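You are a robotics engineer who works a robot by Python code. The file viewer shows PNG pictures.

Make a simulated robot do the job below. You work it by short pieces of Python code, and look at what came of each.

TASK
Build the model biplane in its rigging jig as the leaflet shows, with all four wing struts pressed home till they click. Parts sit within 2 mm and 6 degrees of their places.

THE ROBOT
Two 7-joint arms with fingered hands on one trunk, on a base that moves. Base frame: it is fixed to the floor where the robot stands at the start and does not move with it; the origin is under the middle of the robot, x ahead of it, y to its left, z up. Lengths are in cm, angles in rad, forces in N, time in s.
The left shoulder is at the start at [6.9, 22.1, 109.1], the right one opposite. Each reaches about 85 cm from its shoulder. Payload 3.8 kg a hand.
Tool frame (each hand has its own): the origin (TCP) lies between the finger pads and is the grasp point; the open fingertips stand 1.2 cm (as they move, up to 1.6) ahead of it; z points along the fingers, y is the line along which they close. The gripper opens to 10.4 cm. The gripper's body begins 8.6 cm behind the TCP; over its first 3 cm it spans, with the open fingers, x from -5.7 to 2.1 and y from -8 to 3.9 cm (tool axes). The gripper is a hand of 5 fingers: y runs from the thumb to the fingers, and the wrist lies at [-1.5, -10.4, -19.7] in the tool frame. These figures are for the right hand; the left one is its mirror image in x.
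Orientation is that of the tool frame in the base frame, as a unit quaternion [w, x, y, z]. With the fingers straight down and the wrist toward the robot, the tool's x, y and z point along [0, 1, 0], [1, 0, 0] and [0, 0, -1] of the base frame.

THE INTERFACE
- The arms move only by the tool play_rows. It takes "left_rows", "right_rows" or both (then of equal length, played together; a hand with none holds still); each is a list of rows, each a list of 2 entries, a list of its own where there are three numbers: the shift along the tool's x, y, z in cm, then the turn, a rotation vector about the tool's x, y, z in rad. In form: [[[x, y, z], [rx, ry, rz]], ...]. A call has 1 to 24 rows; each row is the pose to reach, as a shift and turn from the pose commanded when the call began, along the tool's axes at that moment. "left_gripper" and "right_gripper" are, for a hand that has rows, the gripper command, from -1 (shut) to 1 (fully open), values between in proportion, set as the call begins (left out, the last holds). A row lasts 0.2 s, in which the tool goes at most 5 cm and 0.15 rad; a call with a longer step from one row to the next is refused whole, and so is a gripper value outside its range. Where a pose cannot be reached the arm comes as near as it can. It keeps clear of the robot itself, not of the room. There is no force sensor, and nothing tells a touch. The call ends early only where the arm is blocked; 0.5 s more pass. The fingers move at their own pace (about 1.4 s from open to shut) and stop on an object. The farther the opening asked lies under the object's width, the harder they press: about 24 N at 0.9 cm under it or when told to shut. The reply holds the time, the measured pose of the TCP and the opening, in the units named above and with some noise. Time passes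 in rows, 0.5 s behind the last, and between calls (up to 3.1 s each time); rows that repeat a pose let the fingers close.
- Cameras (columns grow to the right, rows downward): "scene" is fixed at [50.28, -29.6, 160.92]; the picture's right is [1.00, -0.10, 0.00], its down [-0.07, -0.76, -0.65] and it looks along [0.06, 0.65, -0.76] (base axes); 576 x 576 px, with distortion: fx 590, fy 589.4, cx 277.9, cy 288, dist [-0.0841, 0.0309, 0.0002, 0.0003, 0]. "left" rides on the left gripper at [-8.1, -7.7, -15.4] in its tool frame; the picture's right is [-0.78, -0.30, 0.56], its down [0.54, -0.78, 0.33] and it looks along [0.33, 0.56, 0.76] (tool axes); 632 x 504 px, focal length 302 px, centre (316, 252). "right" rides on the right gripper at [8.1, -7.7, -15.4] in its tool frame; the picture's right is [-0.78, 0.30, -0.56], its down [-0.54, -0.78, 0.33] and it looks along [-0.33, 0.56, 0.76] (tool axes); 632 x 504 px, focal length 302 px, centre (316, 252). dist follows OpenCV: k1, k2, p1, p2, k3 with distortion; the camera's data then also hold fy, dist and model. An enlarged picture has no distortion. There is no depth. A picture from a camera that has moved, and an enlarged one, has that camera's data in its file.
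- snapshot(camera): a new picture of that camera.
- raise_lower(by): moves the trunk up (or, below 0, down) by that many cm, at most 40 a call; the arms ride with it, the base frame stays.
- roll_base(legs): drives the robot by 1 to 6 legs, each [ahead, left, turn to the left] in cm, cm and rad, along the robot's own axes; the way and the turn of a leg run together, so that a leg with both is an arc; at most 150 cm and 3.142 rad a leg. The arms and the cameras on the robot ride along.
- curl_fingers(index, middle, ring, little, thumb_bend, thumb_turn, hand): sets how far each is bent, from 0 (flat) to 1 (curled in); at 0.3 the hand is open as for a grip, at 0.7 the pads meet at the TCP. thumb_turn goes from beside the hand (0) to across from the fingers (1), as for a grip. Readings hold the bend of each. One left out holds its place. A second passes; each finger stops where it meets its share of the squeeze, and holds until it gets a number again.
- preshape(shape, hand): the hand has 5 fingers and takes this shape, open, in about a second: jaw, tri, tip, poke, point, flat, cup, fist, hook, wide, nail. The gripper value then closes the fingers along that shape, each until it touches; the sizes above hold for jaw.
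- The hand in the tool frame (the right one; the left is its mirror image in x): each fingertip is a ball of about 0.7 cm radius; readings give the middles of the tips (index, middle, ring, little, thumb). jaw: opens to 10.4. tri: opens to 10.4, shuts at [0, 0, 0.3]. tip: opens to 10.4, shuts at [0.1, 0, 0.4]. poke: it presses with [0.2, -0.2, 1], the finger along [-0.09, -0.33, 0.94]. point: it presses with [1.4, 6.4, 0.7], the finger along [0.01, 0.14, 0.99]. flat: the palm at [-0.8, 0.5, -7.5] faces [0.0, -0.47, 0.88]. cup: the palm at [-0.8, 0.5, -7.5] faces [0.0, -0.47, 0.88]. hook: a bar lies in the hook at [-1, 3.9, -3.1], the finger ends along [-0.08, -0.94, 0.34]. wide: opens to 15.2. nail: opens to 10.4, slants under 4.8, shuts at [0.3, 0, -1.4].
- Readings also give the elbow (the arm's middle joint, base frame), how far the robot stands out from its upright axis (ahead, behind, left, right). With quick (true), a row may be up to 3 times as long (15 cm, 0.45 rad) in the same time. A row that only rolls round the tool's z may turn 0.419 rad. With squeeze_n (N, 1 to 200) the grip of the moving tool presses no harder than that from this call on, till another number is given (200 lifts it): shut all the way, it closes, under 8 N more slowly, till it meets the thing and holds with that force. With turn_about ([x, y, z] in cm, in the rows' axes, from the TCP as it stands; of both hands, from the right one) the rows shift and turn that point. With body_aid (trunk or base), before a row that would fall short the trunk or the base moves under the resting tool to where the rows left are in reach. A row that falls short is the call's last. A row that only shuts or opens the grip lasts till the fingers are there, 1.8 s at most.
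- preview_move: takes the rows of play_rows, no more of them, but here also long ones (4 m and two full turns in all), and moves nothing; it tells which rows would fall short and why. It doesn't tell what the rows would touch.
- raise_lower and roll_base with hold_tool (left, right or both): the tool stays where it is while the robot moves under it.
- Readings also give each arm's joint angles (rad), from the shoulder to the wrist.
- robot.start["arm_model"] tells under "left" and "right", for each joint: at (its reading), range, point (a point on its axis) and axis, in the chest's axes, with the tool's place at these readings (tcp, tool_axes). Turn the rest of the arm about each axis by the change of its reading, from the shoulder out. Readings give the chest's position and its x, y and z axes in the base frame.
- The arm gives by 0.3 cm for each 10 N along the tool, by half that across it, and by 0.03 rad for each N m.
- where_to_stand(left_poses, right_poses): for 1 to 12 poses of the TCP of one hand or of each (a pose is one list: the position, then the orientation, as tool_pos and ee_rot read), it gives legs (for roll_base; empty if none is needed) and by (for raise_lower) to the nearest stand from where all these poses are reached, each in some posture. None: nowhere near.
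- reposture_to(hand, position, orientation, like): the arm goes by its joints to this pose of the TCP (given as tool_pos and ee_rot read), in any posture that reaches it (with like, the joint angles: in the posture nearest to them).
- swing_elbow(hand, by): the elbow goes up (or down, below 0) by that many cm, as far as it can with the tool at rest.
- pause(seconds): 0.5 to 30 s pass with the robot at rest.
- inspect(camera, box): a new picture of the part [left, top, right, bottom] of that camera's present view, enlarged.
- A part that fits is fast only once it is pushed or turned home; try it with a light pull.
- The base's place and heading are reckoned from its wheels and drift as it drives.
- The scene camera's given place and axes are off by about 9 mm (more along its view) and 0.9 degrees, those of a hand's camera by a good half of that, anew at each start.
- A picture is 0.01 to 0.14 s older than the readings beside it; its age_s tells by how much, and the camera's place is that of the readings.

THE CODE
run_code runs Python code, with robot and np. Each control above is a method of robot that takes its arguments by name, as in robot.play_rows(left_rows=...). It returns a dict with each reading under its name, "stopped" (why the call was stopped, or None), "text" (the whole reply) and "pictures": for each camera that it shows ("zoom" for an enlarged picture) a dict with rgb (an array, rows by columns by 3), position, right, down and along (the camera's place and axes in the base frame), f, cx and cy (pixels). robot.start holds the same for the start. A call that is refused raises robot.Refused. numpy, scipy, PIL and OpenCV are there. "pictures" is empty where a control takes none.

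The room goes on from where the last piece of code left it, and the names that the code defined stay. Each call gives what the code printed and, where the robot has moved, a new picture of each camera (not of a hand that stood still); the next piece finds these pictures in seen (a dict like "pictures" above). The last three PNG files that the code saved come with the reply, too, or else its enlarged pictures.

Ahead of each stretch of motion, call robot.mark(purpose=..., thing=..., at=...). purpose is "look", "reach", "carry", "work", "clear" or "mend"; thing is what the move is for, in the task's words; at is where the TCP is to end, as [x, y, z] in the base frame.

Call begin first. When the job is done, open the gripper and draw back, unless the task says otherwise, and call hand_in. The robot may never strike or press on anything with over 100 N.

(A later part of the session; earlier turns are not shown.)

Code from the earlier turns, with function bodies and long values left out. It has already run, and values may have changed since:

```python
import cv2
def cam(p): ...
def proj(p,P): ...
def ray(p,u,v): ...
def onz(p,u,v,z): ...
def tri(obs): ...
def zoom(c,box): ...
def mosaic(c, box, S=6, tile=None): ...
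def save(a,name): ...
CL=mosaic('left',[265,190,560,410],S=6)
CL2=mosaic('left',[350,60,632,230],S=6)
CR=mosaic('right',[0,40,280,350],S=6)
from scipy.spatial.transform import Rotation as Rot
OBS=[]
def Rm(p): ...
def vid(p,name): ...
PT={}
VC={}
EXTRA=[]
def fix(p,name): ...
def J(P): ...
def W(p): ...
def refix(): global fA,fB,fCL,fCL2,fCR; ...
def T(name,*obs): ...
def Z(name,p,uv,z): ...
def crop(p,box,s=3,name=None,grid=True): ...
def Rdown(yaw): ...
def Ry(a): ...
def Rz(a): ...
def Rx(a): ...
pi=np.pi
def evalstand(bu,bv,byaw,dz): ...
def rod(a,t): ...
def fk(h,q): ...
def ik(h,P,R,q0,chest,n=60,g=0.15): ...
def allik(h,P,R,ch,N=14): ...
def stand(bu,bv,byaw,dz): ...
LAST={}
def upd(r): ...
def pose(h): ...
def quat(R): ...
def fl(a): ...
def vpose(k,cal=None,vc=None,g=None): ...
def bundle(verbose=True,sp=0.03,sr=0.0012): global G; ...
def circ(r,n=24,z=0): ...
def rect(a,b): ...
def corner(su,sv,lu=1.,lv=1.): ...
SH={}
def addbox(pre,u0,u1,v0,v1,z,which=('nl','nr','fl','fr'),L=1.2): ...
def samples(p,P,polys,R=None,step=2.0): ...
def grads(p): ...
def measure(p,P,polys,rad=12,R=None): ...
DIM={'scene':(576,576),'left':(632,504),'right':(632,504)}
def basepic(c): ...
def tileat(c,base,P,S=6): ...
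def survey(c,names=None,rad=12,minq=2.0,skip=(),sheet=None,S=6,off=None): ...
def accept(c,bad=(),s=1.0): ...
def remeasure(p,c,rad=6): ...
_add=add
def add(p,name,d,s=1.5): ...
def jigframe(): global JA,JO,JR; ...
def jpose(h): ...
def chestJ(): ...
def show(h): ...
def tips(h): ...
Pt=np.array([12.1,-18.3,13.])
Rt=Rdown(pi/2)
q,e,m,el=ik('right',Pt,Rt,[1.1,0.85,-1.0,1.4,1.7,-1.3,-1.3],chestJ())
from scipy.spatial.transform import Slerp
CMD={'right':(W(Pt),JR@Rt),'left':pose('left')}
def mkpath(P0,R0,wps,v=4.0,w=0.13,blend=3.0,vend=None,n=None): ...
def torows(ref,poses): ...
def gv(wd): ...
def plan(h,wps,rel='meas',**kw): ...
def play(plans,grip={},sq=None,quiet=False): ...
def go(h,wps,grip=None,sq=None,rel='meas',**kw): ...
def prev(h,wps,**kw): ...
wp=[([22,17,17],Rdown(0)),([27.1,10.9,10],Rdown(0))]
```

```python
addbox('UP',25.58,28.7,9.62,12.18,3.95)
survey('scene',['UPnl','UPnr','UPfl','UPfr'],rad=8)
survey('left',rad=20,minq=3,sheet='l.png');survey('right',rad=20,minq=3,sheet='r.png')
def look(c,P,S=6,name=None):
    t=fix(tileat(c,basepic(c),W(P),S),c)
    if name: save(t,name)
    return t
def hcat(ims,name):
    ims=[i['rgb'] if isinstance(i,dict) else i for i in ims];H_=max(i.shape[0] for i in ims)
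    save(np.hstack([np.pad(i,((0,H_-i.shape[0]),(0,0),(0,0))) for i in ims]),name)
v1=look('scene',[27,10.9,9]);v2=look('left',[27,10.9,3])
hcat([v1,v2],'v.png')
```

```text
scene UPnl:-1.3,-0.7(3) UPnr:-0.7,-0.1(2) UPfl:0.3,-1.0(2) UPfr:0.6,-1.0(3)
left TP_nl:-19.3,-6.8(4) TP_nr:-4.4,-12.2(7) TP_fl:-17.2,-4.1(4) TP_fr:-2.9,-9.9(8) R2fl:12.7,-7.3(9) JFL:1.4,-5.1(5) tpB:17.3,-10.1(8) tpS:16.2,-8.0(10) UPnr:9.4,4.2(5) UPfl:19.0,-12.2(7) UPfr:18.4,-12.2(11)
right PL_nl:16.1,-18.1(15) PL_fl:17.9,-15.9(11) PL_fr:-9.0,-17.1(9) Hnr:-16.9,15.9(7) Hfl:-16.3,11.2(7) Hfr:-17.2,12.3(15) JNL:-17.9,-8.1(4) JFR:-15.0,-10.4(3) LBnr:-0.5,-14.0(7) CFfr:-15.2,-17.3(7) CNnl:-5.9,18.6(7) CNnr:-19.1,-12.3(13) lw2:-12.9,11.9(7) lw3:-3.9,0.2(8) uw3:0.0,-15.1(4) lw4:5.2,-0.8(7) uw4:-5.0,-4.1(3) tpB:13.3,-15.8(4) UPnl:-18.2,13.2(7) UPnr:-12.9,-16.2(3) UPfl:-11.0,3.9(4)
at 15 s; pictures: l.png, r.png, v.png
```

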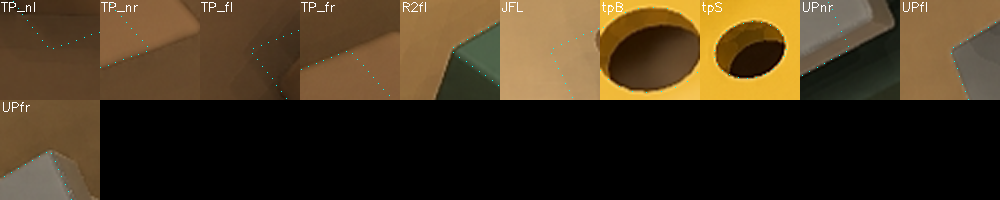

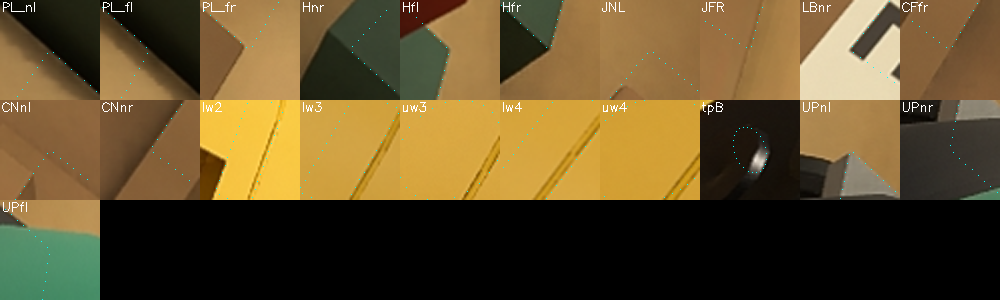

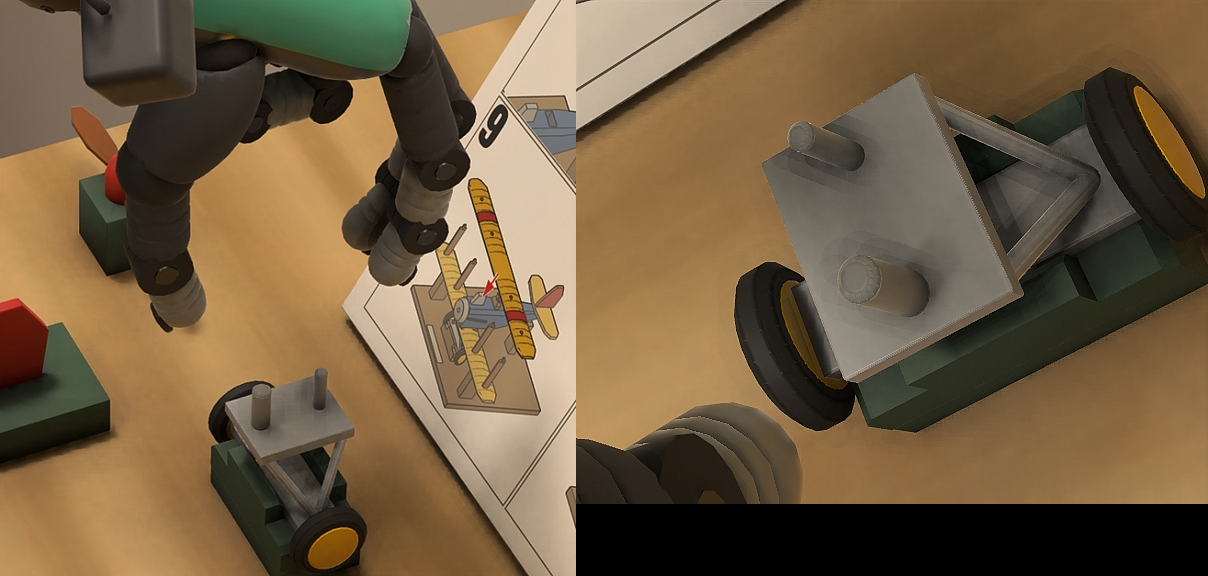

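```python
accept('scene')
survey('left',rad=45,minq=3,sheet='l.png');survey('right',rad=45,minq=3,sheet='r.png',skip=['tpB','tpS','UPnl','UPnr','UPfl','UPfr'])
```

```text
left TP_nl:22.9,-22.2(6) TP_nr:22.5,-22.1(13) TP_fl:-17.2,-4.1(5) TP_fr:22.6,-20.1(13) Hfl:19.7,-11.8(17) Hfr:19.7,-12.7(12) R2fl:12.7,-7.3(10) JFL:21.6,-14.2(12) tpB:17.3,-10.1(8) tpS:16.2,-8.0(14) UPnl:20.9,-11.2(4) UPnr:24.9,-4.2(8) UPfl:19.0,-12.2(7) UPfr:18.4,-12.2(8)
right TP_nr:30.1,32.2(4) TP_fr:22.1,25.9(3) PL_nl:15.0,-19.0(10) PL_nr:-32.8,9.2(18) PL_fl:19.0,-15.0(8) PL_fr:-29.6,12.0(18) PR_nl:16.3,-23.1(7) PR_nr:-24.3,38.2(12) PR_fl:-13.9,-44.1(8) PR_fr:-43.5,23.6(16) Hnl:-26.0,4.6(13) Hnr:-27.9,5.9(8) Hfl:-16.4,11.2(7) Hfr:-17.2,12.3(13) JNL:-31.2,7.6(7) JNR:-22.1,39.1(9) JFL:-21.0,14.5(9) JFR:-28.4,27.4(8) LBnl:-36.6,11.0(23) LBnr:-42.6,14.9(12) LBfl:-35.5,11.9(24) LBfr:-41.3,16.0(20) CFfl:-33.9,15.0(9) CFfr:-36.0,16.8(14) CNnl:-35.9,13.5(12) CNnr:-38.4,15.3(13) uw1:-22.7,22.8(5) lw2:-43.0,38.7(25) uw2:-26.2,22.2(3) uw3:-31.0,37.5(6) lw4:-39.8,41.4(12) uw4:-34.3,33.5(6)
at 15 s; pictures: l.png, r.png
```

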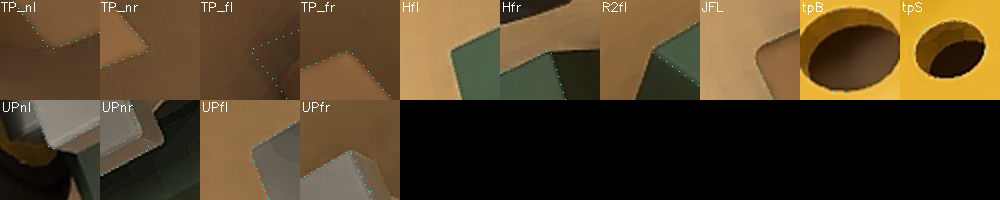

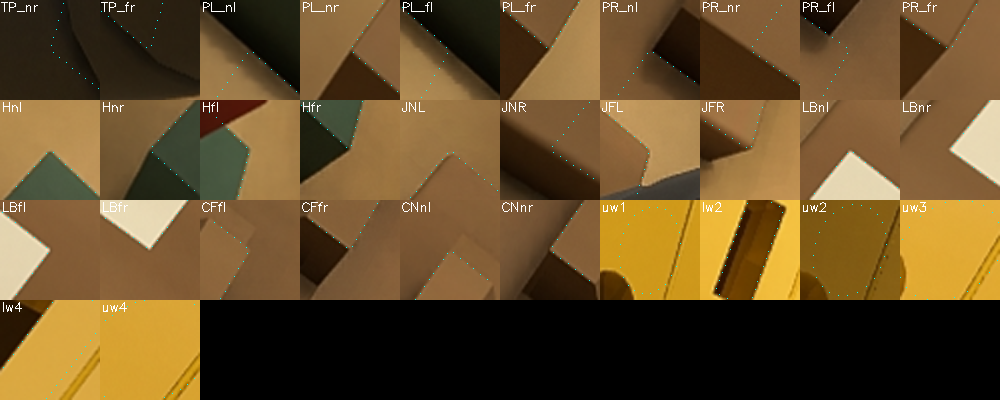

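```python
accept('left',['TP_fl','UPnr'])
accept('right',['TP_nr','TP_fr','PL_nl','PL_fl','PR_nl','PR_nr','PR_fl','JNR','uw1','lw2','uw2','uw3','lw4','uw4','JFR'])
bundle()
def dropview(c):
    k=vid(basepic(c),c);OBS[:]=[o for o in OBS if o[0]!=k]
survey('left',rad=12,minq=3,sheet='l.png');survey('right',rad=15,minq=3,sheet='r.png',skip=['tpB','tpS','UPnl','UPnr','UPfl','UPfr','TP_nr','TP_fr','TP_nl','TP_fl'])
```

```text
rms 0.46 bad []
scene [ 0.7359 -0.0908 -1.4172 -0.0056  0.0072 -0.0047] sd [0.1223 0.1589 0.1677 0.0012 0.0013 0.0013]
left [ 0.4324 -0.2859 -0.3429  0.0005  0.0032  0.0073] sd [0.1119 0.0834 0.1438 0.0014 0.0012 0.0014]
right [-0.0164  0.0061  0.1894 -0.0098  0.0031 -0.0043] sd [0.1092 0.0806 0.1426 0.0012 0.0011 0.0015]
G [ 0.0193 -0.0261 -0.0021] JO [40.88   27.0084 82.5957] 0.3189035833510853 last vc [array([-0.0068, -0.0125, -0.0125,  0.0005,  0.0001,  0.    ]), array([ 0.004 , -0.0023,  0.0079,  0.0002,  0.0001, -0.0005])]
left TP_nl:0.7,0.1(4) TP_nr:0.6,-0.1(5) TP_fl:-0.1,-0.5(4) TP_fr:-0.7,-0.1(5) Hfl:-0.1,0.3(8) Hfr:-0.3,0.0(7) R2fl:-0.3,0.1(4) JFL:0.4,-0.3(4) tpB:-0.1,-0.1(4) tpS:0.0,0.2(6) UPnr:2.6,7.1(4) UPfl:-0.1,0.1(4) UPfr:-0.1,-0.0(3)
right PL_nl:-0.8,-1.0(8) PL_nr:-0.8,-0.6(11) PL_fl:1.0,0.3(9) PL_fr:-0.1,0.3(10) PR_nl:-1.4,-1.9(6) PR_nr:-1.9,-1.6(10) PR_fl:0.9,0.2(5) PR_fr:0.4,-0.3(10) Hnl:0.1,0.1(8) Hnr:0.1,0.0(7) Hfl:0.3,0.2(7) Hfr:0.3,-0.3(8) JNL:0.4,-0.2(5) JNR:-1.6,-1.6(3) JFL:-0.1,0.2(6) JFR:0.6,0.8(3) LBnl:0.1,0.0(12) LBnr:-0.2,-0.1(14) LBfl:0.1,-0.1(13) LBfr:-0.2,-0.1(14) CFfl:-0.0,-0.0(6) CFfr:-0.3,-0.2(6) CNnl:-0.1,0.1(6) CNnr:-0.3,-0.1(5) lwB:-0.7,0.4(4) lwS:-1.0,0.5(6) uw1:-1.0,2.9(7) lw2:-0.9,1.0(8) uw2:-1.5,2.2(5) lw3:-1.2,-0.3(8) uw3:-2.2,-0.1(6) lw4:-1.1,-1.1(8) uw4:-2.3,-1.2(5)
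at 15 s; pictures: l.png, r.png
```

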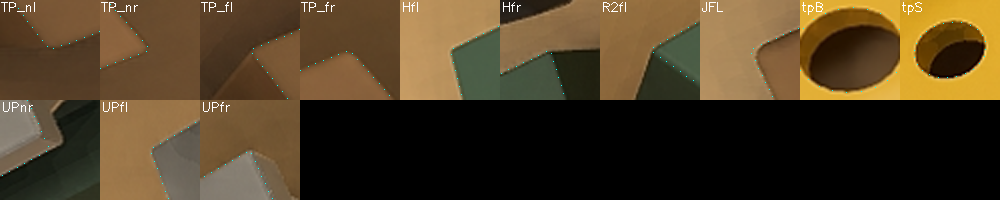

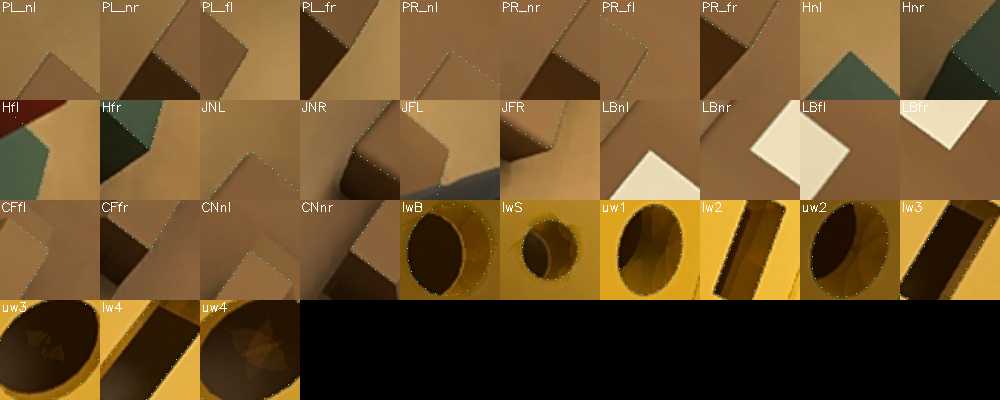

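```python
dropview('left');dropview('right');accept('left',['UPnr']);accept('right',['lwB']);bundle();refix()
def drawtips(p,h,r=0.7,idx=(0,1,4),col=(0,255,255)):
    im=p['rgb']=p['rgb'].copy();T_=tips(h)
    for i in idx:
        c=W(T_[i]);d=c-p['position'];d/=np.linalg.norm(d);a=np.cross(d,[0,0,1]);a/=np.linalg.norm(a);b=np.cross(d,a)
        t=np.linspace(0,2*pi,40)[:,None]
        for x,y in proj(p,c+r*(np.cos(t)*a+np.sin(t)*b)): cv2.circle(im,(int(round(x)),int(round(y))),1 if im.shape[0]>700 else 0,col,-1)
    return p
def sub(p,P,half,s):
    x,y=proj(p,W(P))[0].astype(int);H_,W_=p['rgb'].shape[:2]
    x=int(np.clip(x,half,W_-half));y=int(np.clip(y,half,H_-half))
    return crop(p,[x-half,y-half,x+half,y+half],s)
TT=tips('left')
v1=look('scene',TT[[0,4]].mean(0));v2=look('left',TT[0]);v3=look('left',TT[4])
hcat([drawtips(sub(v1,TT[4],60,4),'left'),drawtips(sub(v1,TT[0],60,4),'left'),drawtips(sub(v2,TT[0],130,2),'left'),drawtips(sub(v3,TT[4],130,2),'left')],'v.png')
print([ (n,J(PT[n]).round(2)) for n in('UPnl','UPnr','UPfl','UPfr','uB','uS')]);show('left')
```

```text
rms 0.47 bad []
scene [ 0.7224 -0.062  -1.4221 -0.0057  0.0075 -0.0043] sd [0.1157 0.155  0.1661 0.0011 0.0013 0.0012]
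left [ 0.481  -0.2769 -0.3208  0.0009  0.003   0.0074] sd [0.1109 0.0807 0.1431 0.0013 0.0012 0.0014]
right [-0.0396  0.0576  0.2284 -0.0094  0.0033 -0.0039] sd [0.1083 0.0767 0.1416 0.0011 0.001  0.0014]
G [ 0.0123 -0.0083 -0.0024] JO [40.8837 26.9889 82.5489] 0.31839510117180075 last vc [array([-0.0085, -0.0144, -0.0146,  0.0007,  0.0003,  0.    ]), array([ 0.0005,  0.0002,  0.01  ,  0.0004, -0.0003, -0.0007])]
[('UPnl', array([25.67, 12.27,  3.98])), ('UPnr', array([25.68,  9.67,  3.98])), ('UPfl', array([28.86, 12.26,  3.98])), ('UPfr', array([28.87,  9.69,  3.98])), ('uB', array([26.27, 10.98,  5.41])), ('uS', array([28.26, 10.96,  5.39]))]
left J [26.98  11.461 10.161] yaw 0.007 z [-0.0028  0.0004 -1.    ] w 4.98 q [1.269, 0.218, -0.923, 1.002, 0.569, -1.229, 0.604] t 14.7
at 15 s; pictures: v.png
```

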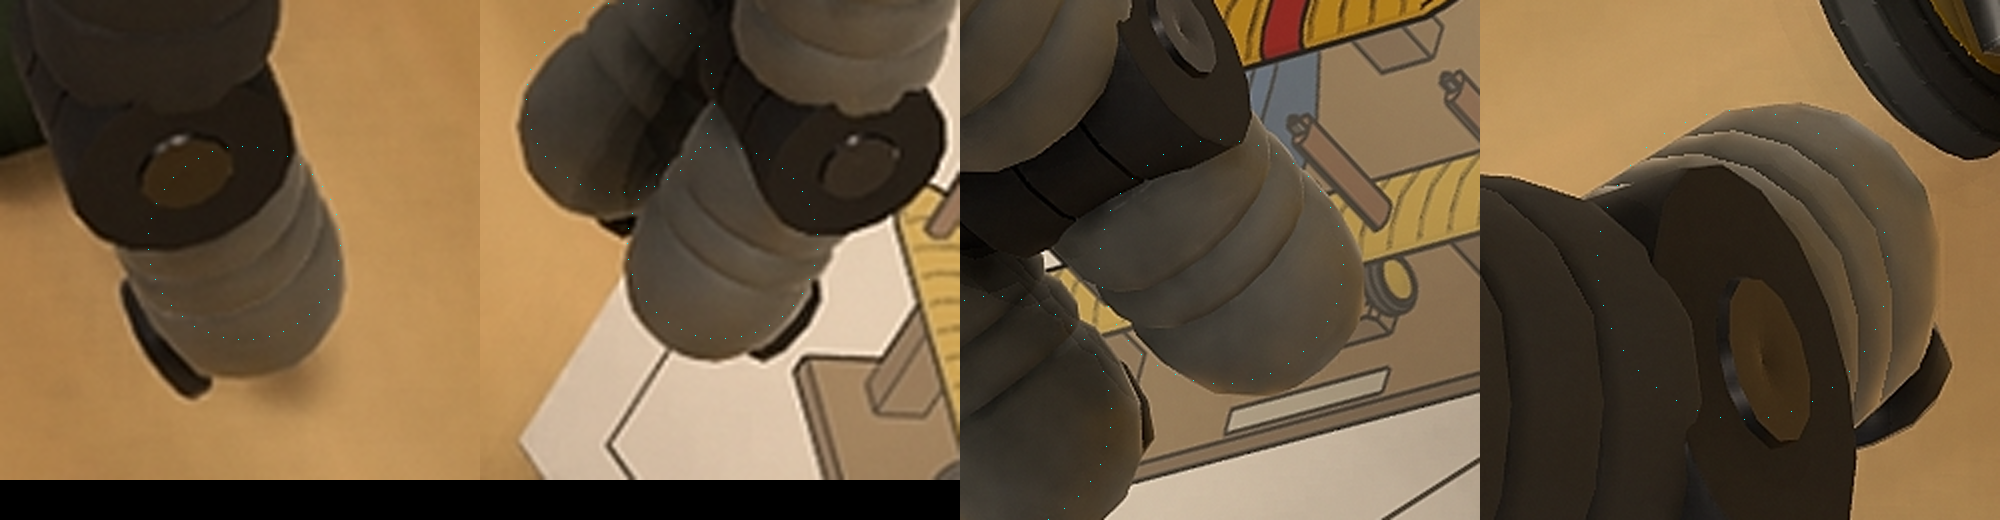

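```python
p1=sub(v1,TT[4],60,4);p2=sub(v1,TT[0],60,4);p3=sub(v2,TT[0],130,2);p4=sub(v3,TT[4],130,2)
def totool(h,P):
    p,R=jpose(h);return (np.array(P)-p)@R
a=T('index',p2,(718-480,268),p3,(1251-960,283));print(totool('left',a),LAST['left_fingertips'][0])
a=T('thumb',p1,(247,282),p4,(1797-1480,245));print(totool('left',a),LAST['left_fingertips'][4])
print(totool('left',Z('mid',p2,(610-480,130),a[2])))
v=look('right',[27,10.9,9],name='v.png')
```

```text
index [30.14 10.54  9.5 ] err [0.03 0.03]
[-0.9428  3.1591  0.6529] [-0.96, 3.18, 0.37]
thumb [23.7  11.23  9.68] err [0.03 0.03]
[-0.2119 -3.2779  0.4937] [-0.03, -3.26, 0.27]
mid [30.01 12.07  9.68]
[0.5908 3.039  0.4764]
at 15 s; pictures: v.png
```

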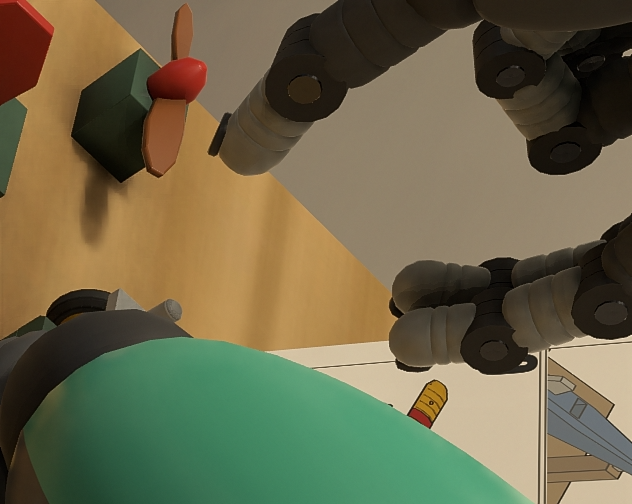

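```python
def addraw(q,c,d,s):  # q: a corrected picture (or crop) of the present view of camera c
    k=vid(basepic(c),c)
    for n,(u,v_) in d.items(): OBS.append((k,n,(u-q['cx'])/q['f'],(v_-q['cy'])/q['f'],s/q['f']))
Pl,Rl=pose('left');ft_=np.array(LAST['left_fingertips'])
for n,i in(('LI',0),('LT',4),('LM',1)):
    PT[n]=Pl+Rl@(ft_[i]+[0,0,0.05])
    EXTRA.append((lambda n,P0:(lambda cal,P:(P[n]-P0)/0.08))(n,PT[n].copy()))
addraw(p2,'scene',dict(LI=(238,268),LM=(130,130)),8);addraw(p1,'scene',dict(LT=(247,282)),8)
addraw(p3,'left',dict(LI=(291,283)),8);addraw(p4,'left',dict(LT=(317,245)),12)
addraw(v,'right',dict(LT=(249,143),LI=(420,339),LM=(420,289)),2)
bundle();refix()
print([(n,totool('left',J(PT[n])).round(2)) for n in('LI','LM','LT')],ft_[[0,1,4]])
print([ (n,J(PT[n]).round(2)) for n in('UPnl','UPnr','UPfl','UPfr','uB','uS','CFfl','CNnr','PL_nl','TP_fl','lw1','lw4')]);show('left')
```

```text
rms 0.48 bad []
scene [ 0.7137 -0.2107 -1.5981 -0.0056  0.0077 -0.0041] sd [0.1124 0.1126 0.1132 0.0011 0.0011 0.0011]
left [ 0.3419 -0.3635 -0.4986  0.0011  0.0029  0.0076] sd [0.0568 0.0501 0.0652 0.0012 0.0011 0.0013]
right [ 0.0951 -0.0252  0.0506 -0.0095  0.0033 -0.0037] sd [0.0529 0.0505 0.0646 0.0011 0.001  0.0013]
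G [ 0.0085  0.0005 -0.0025] JO [40.8909 27.0015 82.7907] 0.318148717035452 last vc [array([-0.0101, -0.0145, -0.0171,  0.0007,  0.0003,  0.    ]), array([ 0.0032,  0.0018,  0.0107,  0.0003, -0.0001, -0.0007])]
[('LI', array([-0.95,  3.18,  0.41])), ('LM', array([0.83, 3.2 , 0.46])), ('LT', array([-0.08, -3.25,  0.38]))] [[-0.96  3.18  0.37]
 [ 0.82  3.23  0.41]
 [-0.03 -3.26  0.27]]
[('UPnl', array([25.67, 12.27,  3.98])), ('UPnr', array([25.68,  9.67,  3.98])), ('UPfl', array([28.86, 12.26,  3.98])), ('UPfr', array([28.87,  9.69,  3.98])), ('uB', array([26.27, 10.98,  5.41])), ('uS', array([28.26, 10.96,  5.39])), ('CFfl', array([6.53, 1.4 , 1.74])), ('CNnr', array([ 3.74, -1.4 ,  1.74])), ('PL_nl', array([3.34, 8.38, 3.96])), ('TP_fl', array([20.1 ,  0.89,  4.94])), ('lw1', array([ 22.64, -18.71,   0.97])), ('lw4', array([  1.69, -18.71,   0.98]))]
left J [26.967 11.458  9.919] yaw 0.0073 z [-0.0028  0.0004 -1.    ] w 4.98 q [1.269, 0.218, -0.923, 1.002, 0.569, -1.229, 0.604] t 14.7
at 15 s; pictures: none, as the robot has not moved
```

```python
r=go('left',[([27.27,11.02,7.0],Rdown(0)),([27.27,11.02,4.17],Rdown(0))],v=2.5,blend=1.0)
print(tips('left')[[0,1,4]])
hcat([look('scene',[27.2,11,3.5]),look('left',[27.2,11,3.5],S=5),look('right',[27.2,11,4])],'v.png')
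```

```text
left J [27.237 11.127  4.339] yaw -0.0016 z [-0.0028  0.0005 -1.    ] w 4.98 q [1.215, 0.183, -0.963, 0.899, 0.55, -1.096, 0.607] t 16.7
   rows 4 meas-cmd [-0.029  0.026  0.032] [0.0009 0.0056 0.0027]
[[30.414  10.1622  3.96  ]
 [30.4667 11.9422  3.9206]
 [23.9758 11.1023  4.0784]]
at 17 s; pictures: scene, left, v.png
```

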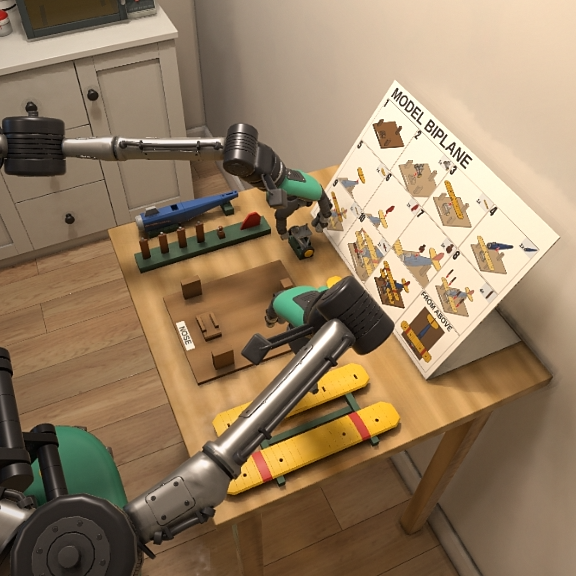

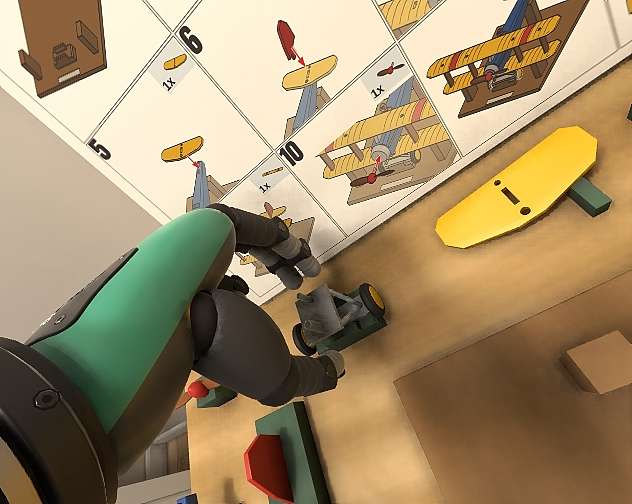

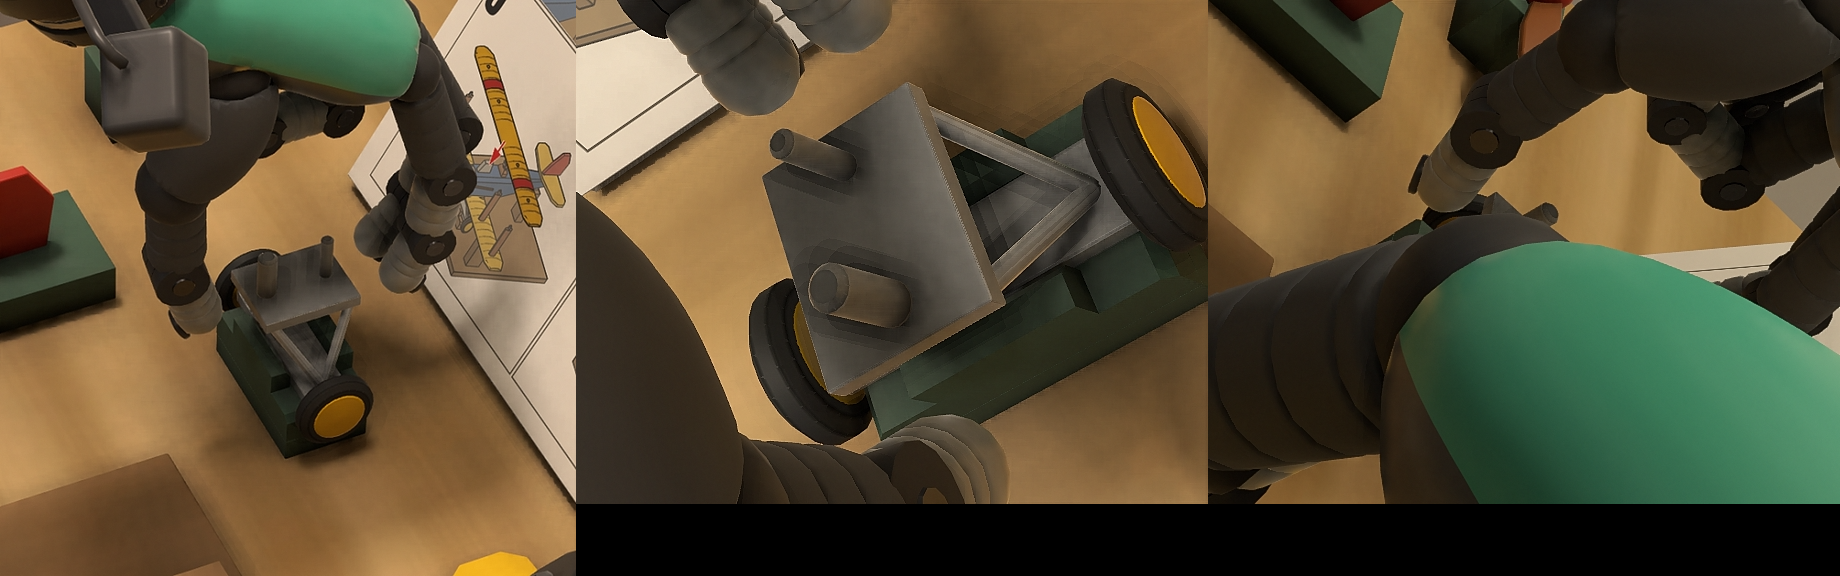

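```python
def nudge(h,d,rv=(0,0,0),n=1,grip=None,sq=None,hold=0,about=None):
    P,R=pose(h);Q=Rot.from_rotvec(JR@np.array(rv,float))
    c=P if about is None else W(about);ps=[]
    for i in range(1,n+1):
        Qi=Rot.from_rotvec(Q.as_rotvec()*i/n).as_matrix();ps.append((c+Qi@(P-c)+JR@np.array(d,float)*i/n,Qi@R))
    return play({h:((P,R),ps+[ps[-1]]*hold)},{h:grip},sq)
def grip(h,wd,sq=None):
    kw={h+'_rows':[[[0,0,0],[0,0,0]]],h+'_gripper':gv(wd)}
    if sq: kw['squeeze_n']=sq
    r=upd(robot.play_rows(**kw));show(h);print('   tips',np.array(LAST[h+'_fingertips'])[[0,1,4]].tolist());return r
nudge('left',[0.02,-0.08,-0.17])
grip('left',0,10)
hcat([look('scene',[27.2,11,3.5]),look('left',[27.2,11,3.5],S=5)],'v.png')
```

```text
left J [27.401 11.083  4.219] yaw -0.0016 z [-0.0016 -0.0012 -1.    ] w 4.98 q [1.216, 0.176, -0.963, 0.885, 0.548, -1.089, 0.606] t 17.4
   rows 1 meas-cmd [0.114 0.063 0.082] [-0.0007  0.0044  0.0027]
left J [27.414 11.09   4.189] yaw -0.0016 z [-0.0016 -0.0012 -1.    ] w 2.68 q [1.216, 0.176, -0.963, 0.885, 0.548, -1.087, 0.606] t 19.1
   tips [[-0.89, 1.92, 0.44], [0.91, 1.85, 0.41], [0.01, -2.22, 0.27]]
at 19 s; pictures: scene, left, v.png
```

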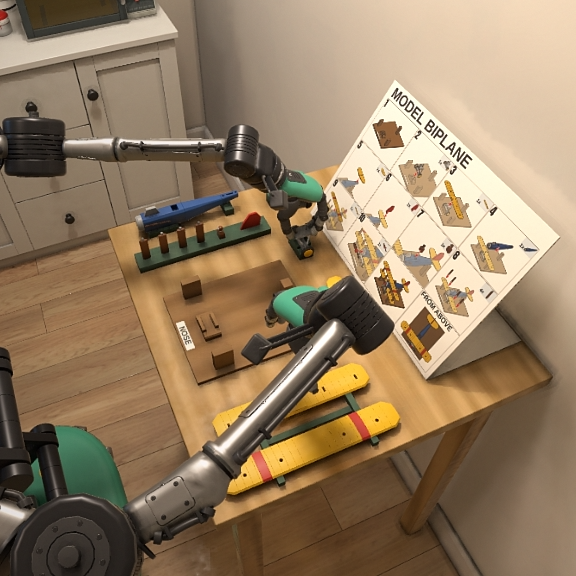

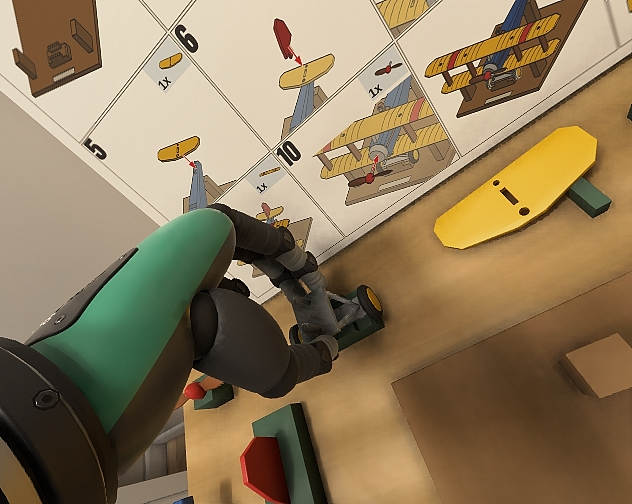

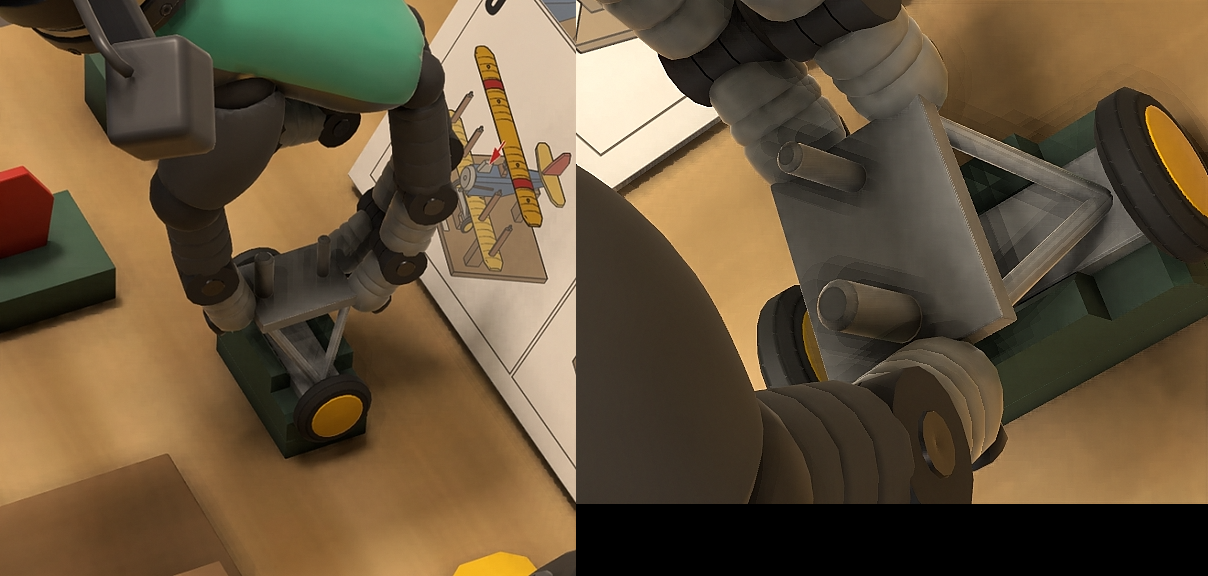

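```python
def retire(*ns):
    for n in ns: SH.pop(n,None)
retire('UPnl','UPnr','UPfl','UPfr')
T('hub',crop(fA,[900,90,1260,620],2),(586,940),fCR,(59,120))
g0=look('left',[27.2,11,3.5],S=5);g0p=jpose('left')
robot.mark(purpose='carry',thing='undercarriage',at=fl(W([5.2,0.1,4.2])))
r=go('left',[([27.4,11.09,8.2],Rdown(0)),([5.3,0.1,8.2],Rdown(0)),([5.3,0.1,5.7],Rdown(0))],v=3.5,blend=2.0)
g1=look('left',[5.1,0,5],S=5);g2=look('scene',[5.1,0,3.5]);g3=look('right',[5.1,0,3])
hcat([g2,g1,g3],'v.png');print(np.array(LAST['left_fingertips'])[[0,1,4]])
```

```text
hub [27.31  7.64  1.27] err [0.01 0.01]
left J [ 5.052 -0.034  5.429] yaw 0.0001 z [ 0.0028 -0.0004 -1.    ] w 2.56 q [0.949, 0.319, -1.129, 1.855, 0.314, -1.637, 1.147] t 21.6
   rows 10 meas-cmd [-0.085 -0.124 -0.113] [-0.0012  0.0016  0.0028]
[[-0.87  1.82  0.42]
 [ 0.91  1.85  0.41]
 [ 0.   -2.36  0.25]]
at 22 s; pictures: scene, left, v.png
```

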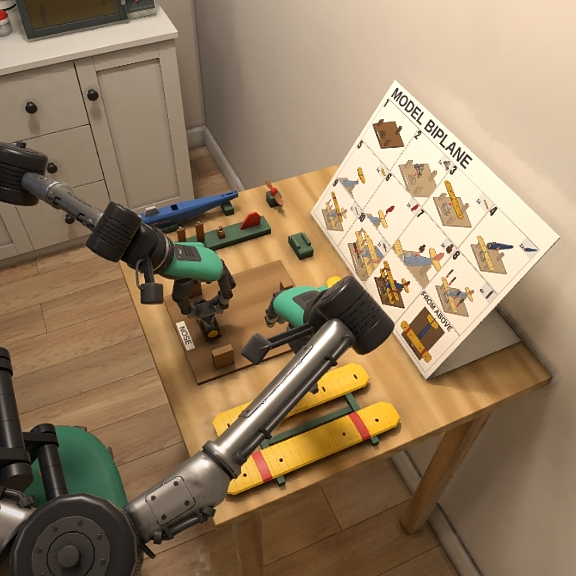

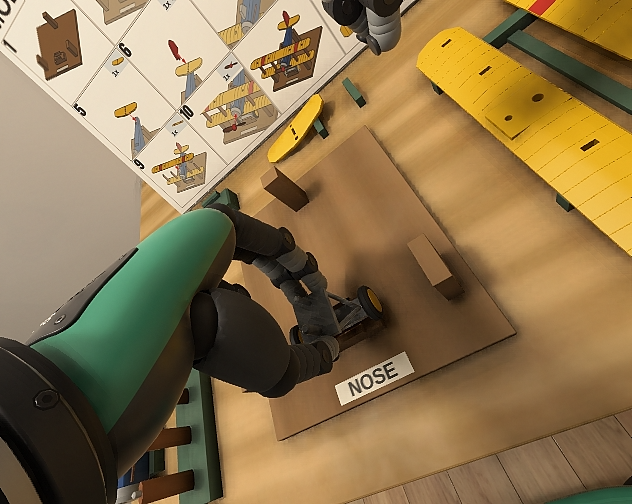

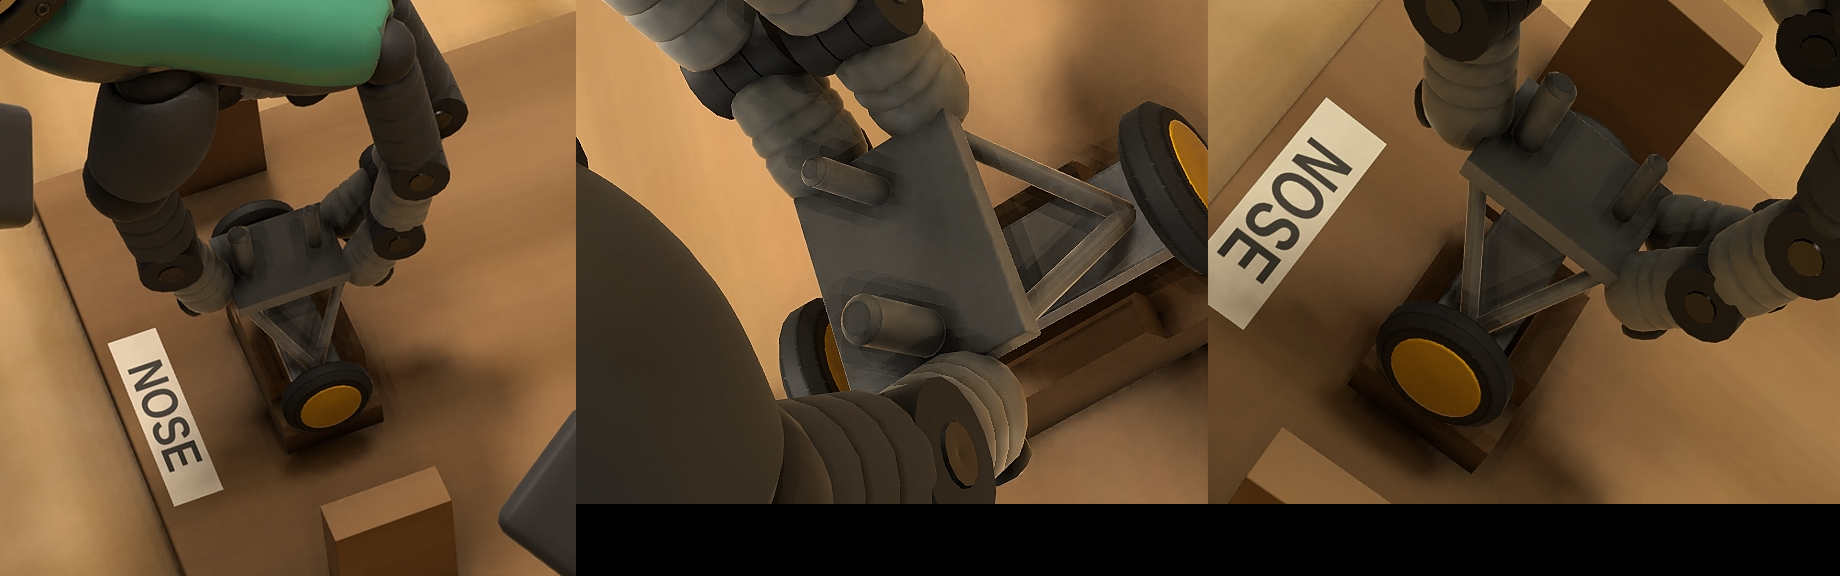

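```python
survey('left',rad=10,minq=3.5,sheet='l.png',skip=['CFfl','CFfr','CNnl','CNnr','PL_nl','PL_nr','PL_fl','PL_fr','Hfl','Hfr','JFL'])
def densify(polys,step=0.06):
    P=[];Tn=[]
    for pl in polys:
        pl=np.array(pl,float)
        for a,b in zip(pl[:-1],pl[1:]):
            l=np.linalg.norm(b-a);n=max(1,int(round(l/step)));t=(np.arange(n)+.5)/n
            P.append(a+t[:,None]*(b-a));Tn.append(np.tile((b-a)/l,(n,1)))
    return np.concatenate(P),np.concatenate(Tn)
def fitpart(items,P0,R0,rads=(14,8,4,3),prior=(.3,.3,.3,.06,.06,.06),pts=(),step=0.06,verbose=True):
    # items: (corrected picture, polylines in the part frame); pts: (picture, point in the part frame, (u,v), sigma px)
    x=np.zeros(6);P0=np.array(P0,float);D=[(p,)+densify(pl,step) for p,pl in items]
    def place(x,X): return JO+(P0+x[:3]+X@(Rot.from_rotvec(x[3:]).as_matrix()@R0).T)@JR.T
    for rad in ((None,) if pts else ())+tuple(rads):
        M=[]
        for p,X,Tn in (D if rad else []):
            gx,gy=grads(p);uv=proj(p,place(x,X));t=proj(p,place(x,X+Tn*0.01))-uv;t/=np.linalg.norm(t,axis=1)[:,None];n=np.stack([-t[:,1],t[:,0]],1)
            H_,W_=gx.shape[:2];ok=(uv[:,0]>rad+3)&(uv[:,0]<W_-rad-3)&(uv[:,1]>rad+3)&(uv[:,1]<H_-rad-3)
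            if not ok.any(): continue
            X,uv,n,t=X[ok],uv[ok],n[ok],t[ok];s=np.arange(-rad,rad+.01,.25);sc=0
            for o_ in(-1.5,0,1.5):
                g=(uv[:,None]+s[None,:,None]*n[:,None]+o_*t[:,None]).astype(np.float32)
                GX=cv2.remap(gx,g[...,0],g[...,1],cv2.INTER_CUBIC);GY=cv2.remap(gy,g[...,0],g[...,1],cv2.INTER_CUBIC)
                sc=sc+np.maximum(np.linalg.norm(GX*n[:,0,None,None]+GY*n[:,1,None,None],axis=2)-np.linalg.norm(GX*t[:,0,None,None]+GY*t[:,1,None,None],axis=2),0)/3
            i=(sc*(1-0.5*(s/rad)**2)).argmax(1)
            for _ in range(3):
                a=np.arange(len(i));i=np.clip(i+np.sign(sc[a,np.minimum(i+1,len(s)-1)]-sc[a,np.maximum(i-1,0)]).astype(int)*(np.maximum(sc[a,np.minimum(i+1,len(s)-1)],sc[a,np.maximum(i-1,0)])>sc[a,i]),0,len(s)-1)
            wgt=np.clip(sc[np.arange(len(i)),i]/0.04,0,1)*((i>0)&(i<len(s)-1))
            M.append((p,X,uv+s[i,None]*n,n,wgt))
        def f(x):
            r=[]
            for p,X,q,n,wgt in M:
                e=((proj(p,place(x,X))-q)*n).sum(1);c=max(1.0,rad/4);r.append(0.5*wgt*e/np.sqrt(1+(e/c)**2))
            for p,X,q,sg in pts: r.append((proj(p,place(x,np.array([X],float)))[0]-q)/sg)
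            return np.concatenate(r+[x/np.array(prior)])
        s_=least_squares(f,x,x_scale=[1,1,1,.2,.2,.2]);x=s_.x
    R=Rot.from_rotvec(x[3:]).as_matrix()@R0
    if verbose:
        inl=[round(float(((np.abs(((proj(p,place(x,X))-q)*n).sum(1))<1.2)&(w_>.3)).mean()),2) for p,X,q,n,w_ in M]
        print('part at',(P0+x[:3]).round(3),'rot',Rot.from_matrix(R).as_rotvec().round(4),'sd',np.sqrt(np.diag(np.linalg.inv(s_.jac.T@s_.jac))).round(3),'inl',inl)
    return P0+x[:3],R
def over(p,polys,P,R,col=(0,255,255),step=0.1):
    q=dict(p);im=q['rgb']=p['rgb'].copy();X,_=densify(polys,step)
    for x,y in proj(p,JO+(np.array(P)+X@R.T)@JR.T):
        if abs(x)<9999 and abs(y)<9999: cv2.circle(im,(int(round(x*8)),int(round(y*8))),5,col,-1,cv2.LINE_AA,3)
    return q
def ring(c,r,ax=2,n=32):
    t=np.linspace(0,2*pi,n+1);X=np.zeros((n+1,3));i,j=[k for k in range(3) if k!=ax];X[:,i]=r*np.cos(t);X[:,j]=r*np.sin(t);return X+np.array(c,float)
def box2(u0,u1,v0,v1,z): return np.array([[u0,v0,z],[u1,v0,z],[u1,v1,z],[u0,v1,z],[u0,v0,z]],float)
# undercarriage frame: middle of the plate's top
UC=[box2(-1.6,1.6,-1.3,1.3,0),ring([0,-3.33,-2.71],0.85,1)]
Pu,Ru=fitpart([(fA,UC),(fCL,UC[:1]),(fCR,UC[1:])],[27.27,10.97,3.98],np.eye(3),rads=(6,4,3))
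Pu,Ru=fitpart([(g1,UC),(g2,UC),(g3,UC)],[4.82,-0.15,5.22],np.eye(3))
hcat([over(g,UC,Pu,Ru) for g in(g2,g1,g3)],'v.png')
```

```text
left TP_nl:7.9,-2.3(10) TP_nr:8.3,-2.4(10) TP_fl:7.4,-3.0(5) TP_fr:7.9,-3.3(7) PR_nl:3.7,5.8(5) PR_nr:4.3,6.0(8) R2nl:4.5,-0.1(4) R2nr:7.8,-3.3(12) R2fl:5.8,-2.6(6) R2fr:8.1,-4.7(8) JFR:5.3,-3.2(4) LBfr:0.7,4.8(9) lw2:5.3,3.2(4) tpB:6.5,-2.7(5) tpS:6.1,-3.1(5)
part at [27.28  10.979  3.989] rot [-0.0093  0.0003 -0.0019] sd [0.009 0.007 0.011 0.003 0.005 0.004] inl [0.92, 0.97, 1.0]
part at [ 4.883 -0.037  5.287] rot [-0.0078 -0.0187 -0.0079] sd [0.006 0.016 0.018 0.003 0.007 0.006] inl [0.12, 0.86, 0.77]
at 22 s; pictures: l.png, v.png
```

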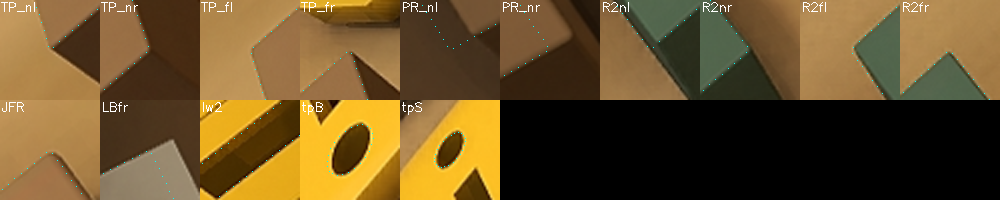

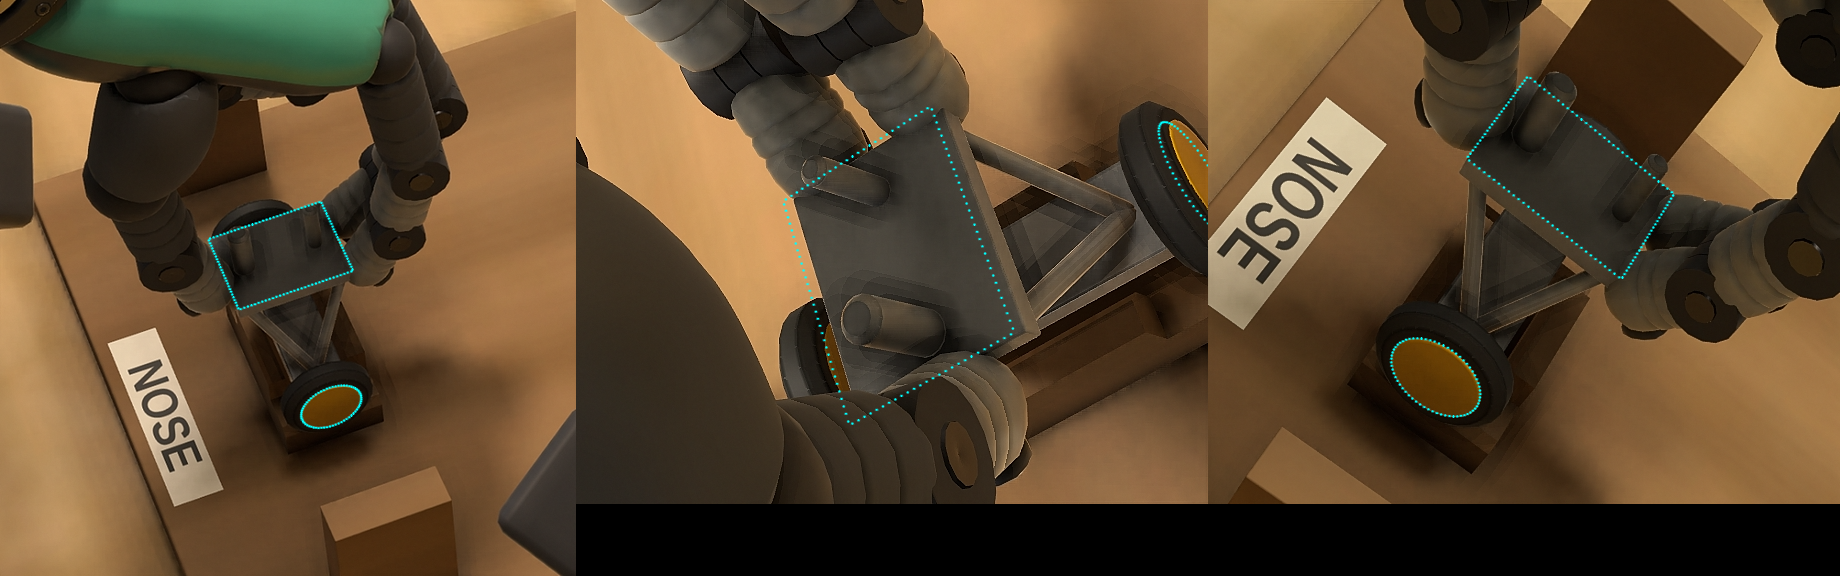

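```python
def localize(c,rad=22,skip=(),keep=True,sheet=None):
    base=basepic(c);k=vid(base,c);b=fix(base,c);w,h=DIM[c];tiles=[];cand=[]
    OBS[:]=[o for o in OBS if o[0]!=k or o[1] not in SH]
    for n in SH:
        if n in skip: continue
        P=PT[n];uv=proj(b,P)[0]
        if (P-b['position'])@b['along']<5 or not(8<uv[0]<w-8 and 8<uv[1]<h-8): continue
        t=None
        for tt in tiles:
            x,y=proj(fix(tt,c),P)[0];H_,W_=tt['rgb'].shape[:2]
            if 60<x<W_-60 and 60<y<H_-60: t=tt;break
        if t is None: t=tileat(c,base,P);grads(t);tiles.append(t)
        cand.append((n,t))
    def solve(ms,x0,cc):
        Pw=np.array([PT[n] for n,t,m in ms]);xy=np.array([[(m[0]-t['cx'])/t['f'],(m[1]-t['cy'])/t['f']] for n,t,m in ms]);sg=np.array([2.5 if n[0]=='J' else 1 for n,t,m in ms])
        def err(x):
            p,R=vpose(k,vc=x);q=(Pw-p)@R;return (q[:,:2]/q[:,2:]-xy)*1814/sg[:,None]
        def f(x):
            e=err(x);e=e/np.sqrt(1+(e**2).sum(1,keepdims=True)/cc**2);return np.concatenate([e.ravel(),x/np.array([.1]*3+[.004]*3)])
        s=least_squares(f,x0,x_scale=[1,1,1,.03,.03,.03]);return s.x,np.linalg.norm(err(s.x),axis=1)
    x=VC.get(k,np.zeros(6))
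    for r_,cs in((rad,(10,5,2)),(6,(2,1.5))):
        ms=[]
        for n,t in cand:
            m,q=measure(fix(t,c),PT[n],SH[n],r_)
            if q>(3 if r_>6 else 2.2): ms.append((n,t,m))
        if len(ms)<3: print('localize: too few');return
        for cc in cs: x,e=solve(ms,x,cc)
        VC[k]=x
    good=[m_ for m_,e_ in zip(ms,e) if e_<2.0]
    if len(good)>=3: x,e=solve(good,x,2);VC[k]=x
    if keep:
        for n,t,m in good: add(t,c,{n:m},1.0)
    p0,R0=vpose(k,vc=np.zeros(6));p1,R1=vpose(k);tc=pose(c)[0]
    dT=JR.T@(p1+R1@R0.T@(tc-p0)-tc);LOC[c]=dT
    print(c,'located on',len(good),'of',len(cand),'rms',np.sqrt((e**2).mean()).round(2),'TCP off',dT.round(3),'rot',(JR.T@R0@x[3:]).round(4),' '.join(g[0] for g in good))
LOC={}
localize('left');bundle();refix()
g1=look('left',[5.1,0,5],S=5);g2=look('scene',[5.1,0,3.5]);g3=look('right',[5.1,0,3])
Pu,Ru=fitpart([(g1,UC),(g2,UC),(g3,UC)],Pu,np.eye(3),rads=(8,4,3));show('left')
```

```text
left located on 21 of 37 rms 0.56 TCP off [0.042 0.121 0.053] rot [-0.0009  0.0016  0.0008] TP_nl TP_nr TP_fl TP_fr PL_nl PR_nl PR_nr PR_fl R2nr R2fl R2fr LBnl LBnr LBfl LBfr CFfr CNnr lw1 lw2 tpB tpS
rms 0.49 bad []
scene [ 0.718  -0.1908 -1.6861 -0.0055  0.0075 -0.0045] sd [0.1051 0.1081 0.1045 0.001  0.0011 0.0009]
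left [ 0.2578 -0.3654 -0.5095  0.0002  0.0039  0.0072] sd [0.0465 0.0438 0.0609 0.0011 0.0009 0.001 ]
right [ 0.0868 -0.0194  0.0084 -0.0093  0.0034 -0.0039] sd [0.0513 0.0463 0.0618 0.001  0.001  0.0011]
G [-0.0067 -0.065  -0.0024] JO [40.8718 26.9806 82.7826] 0.3184540739056228 last vc [array([-0.0019,  0.006 ,  0.0137,  0.0003, -0.0003, -0.0008]), array([-0.0425,  0.0005,  0.0087, -0.0005, -0.0004, -0.0003])]
part at [ 4.876 -0.052  5.313] rot [-0.0101 -0.0255 -0.012 ] sd [0.005 0.007 0.01  0.003 0.004 0.003] inl [0.76, 0.87, 0.65]
left J [ 5.077 -0.021  5.437] yaw -0.0002 z [ 0.0028 -0.0004 -1.    ] w 2.56 q [0.949, 0.319, -1.129, 1.855, 0.314, -1.637, 1.147] t 21.6
at 22 s; pictures: 295_zoom.png, 297_zoom.png, 299_zoom.png
```

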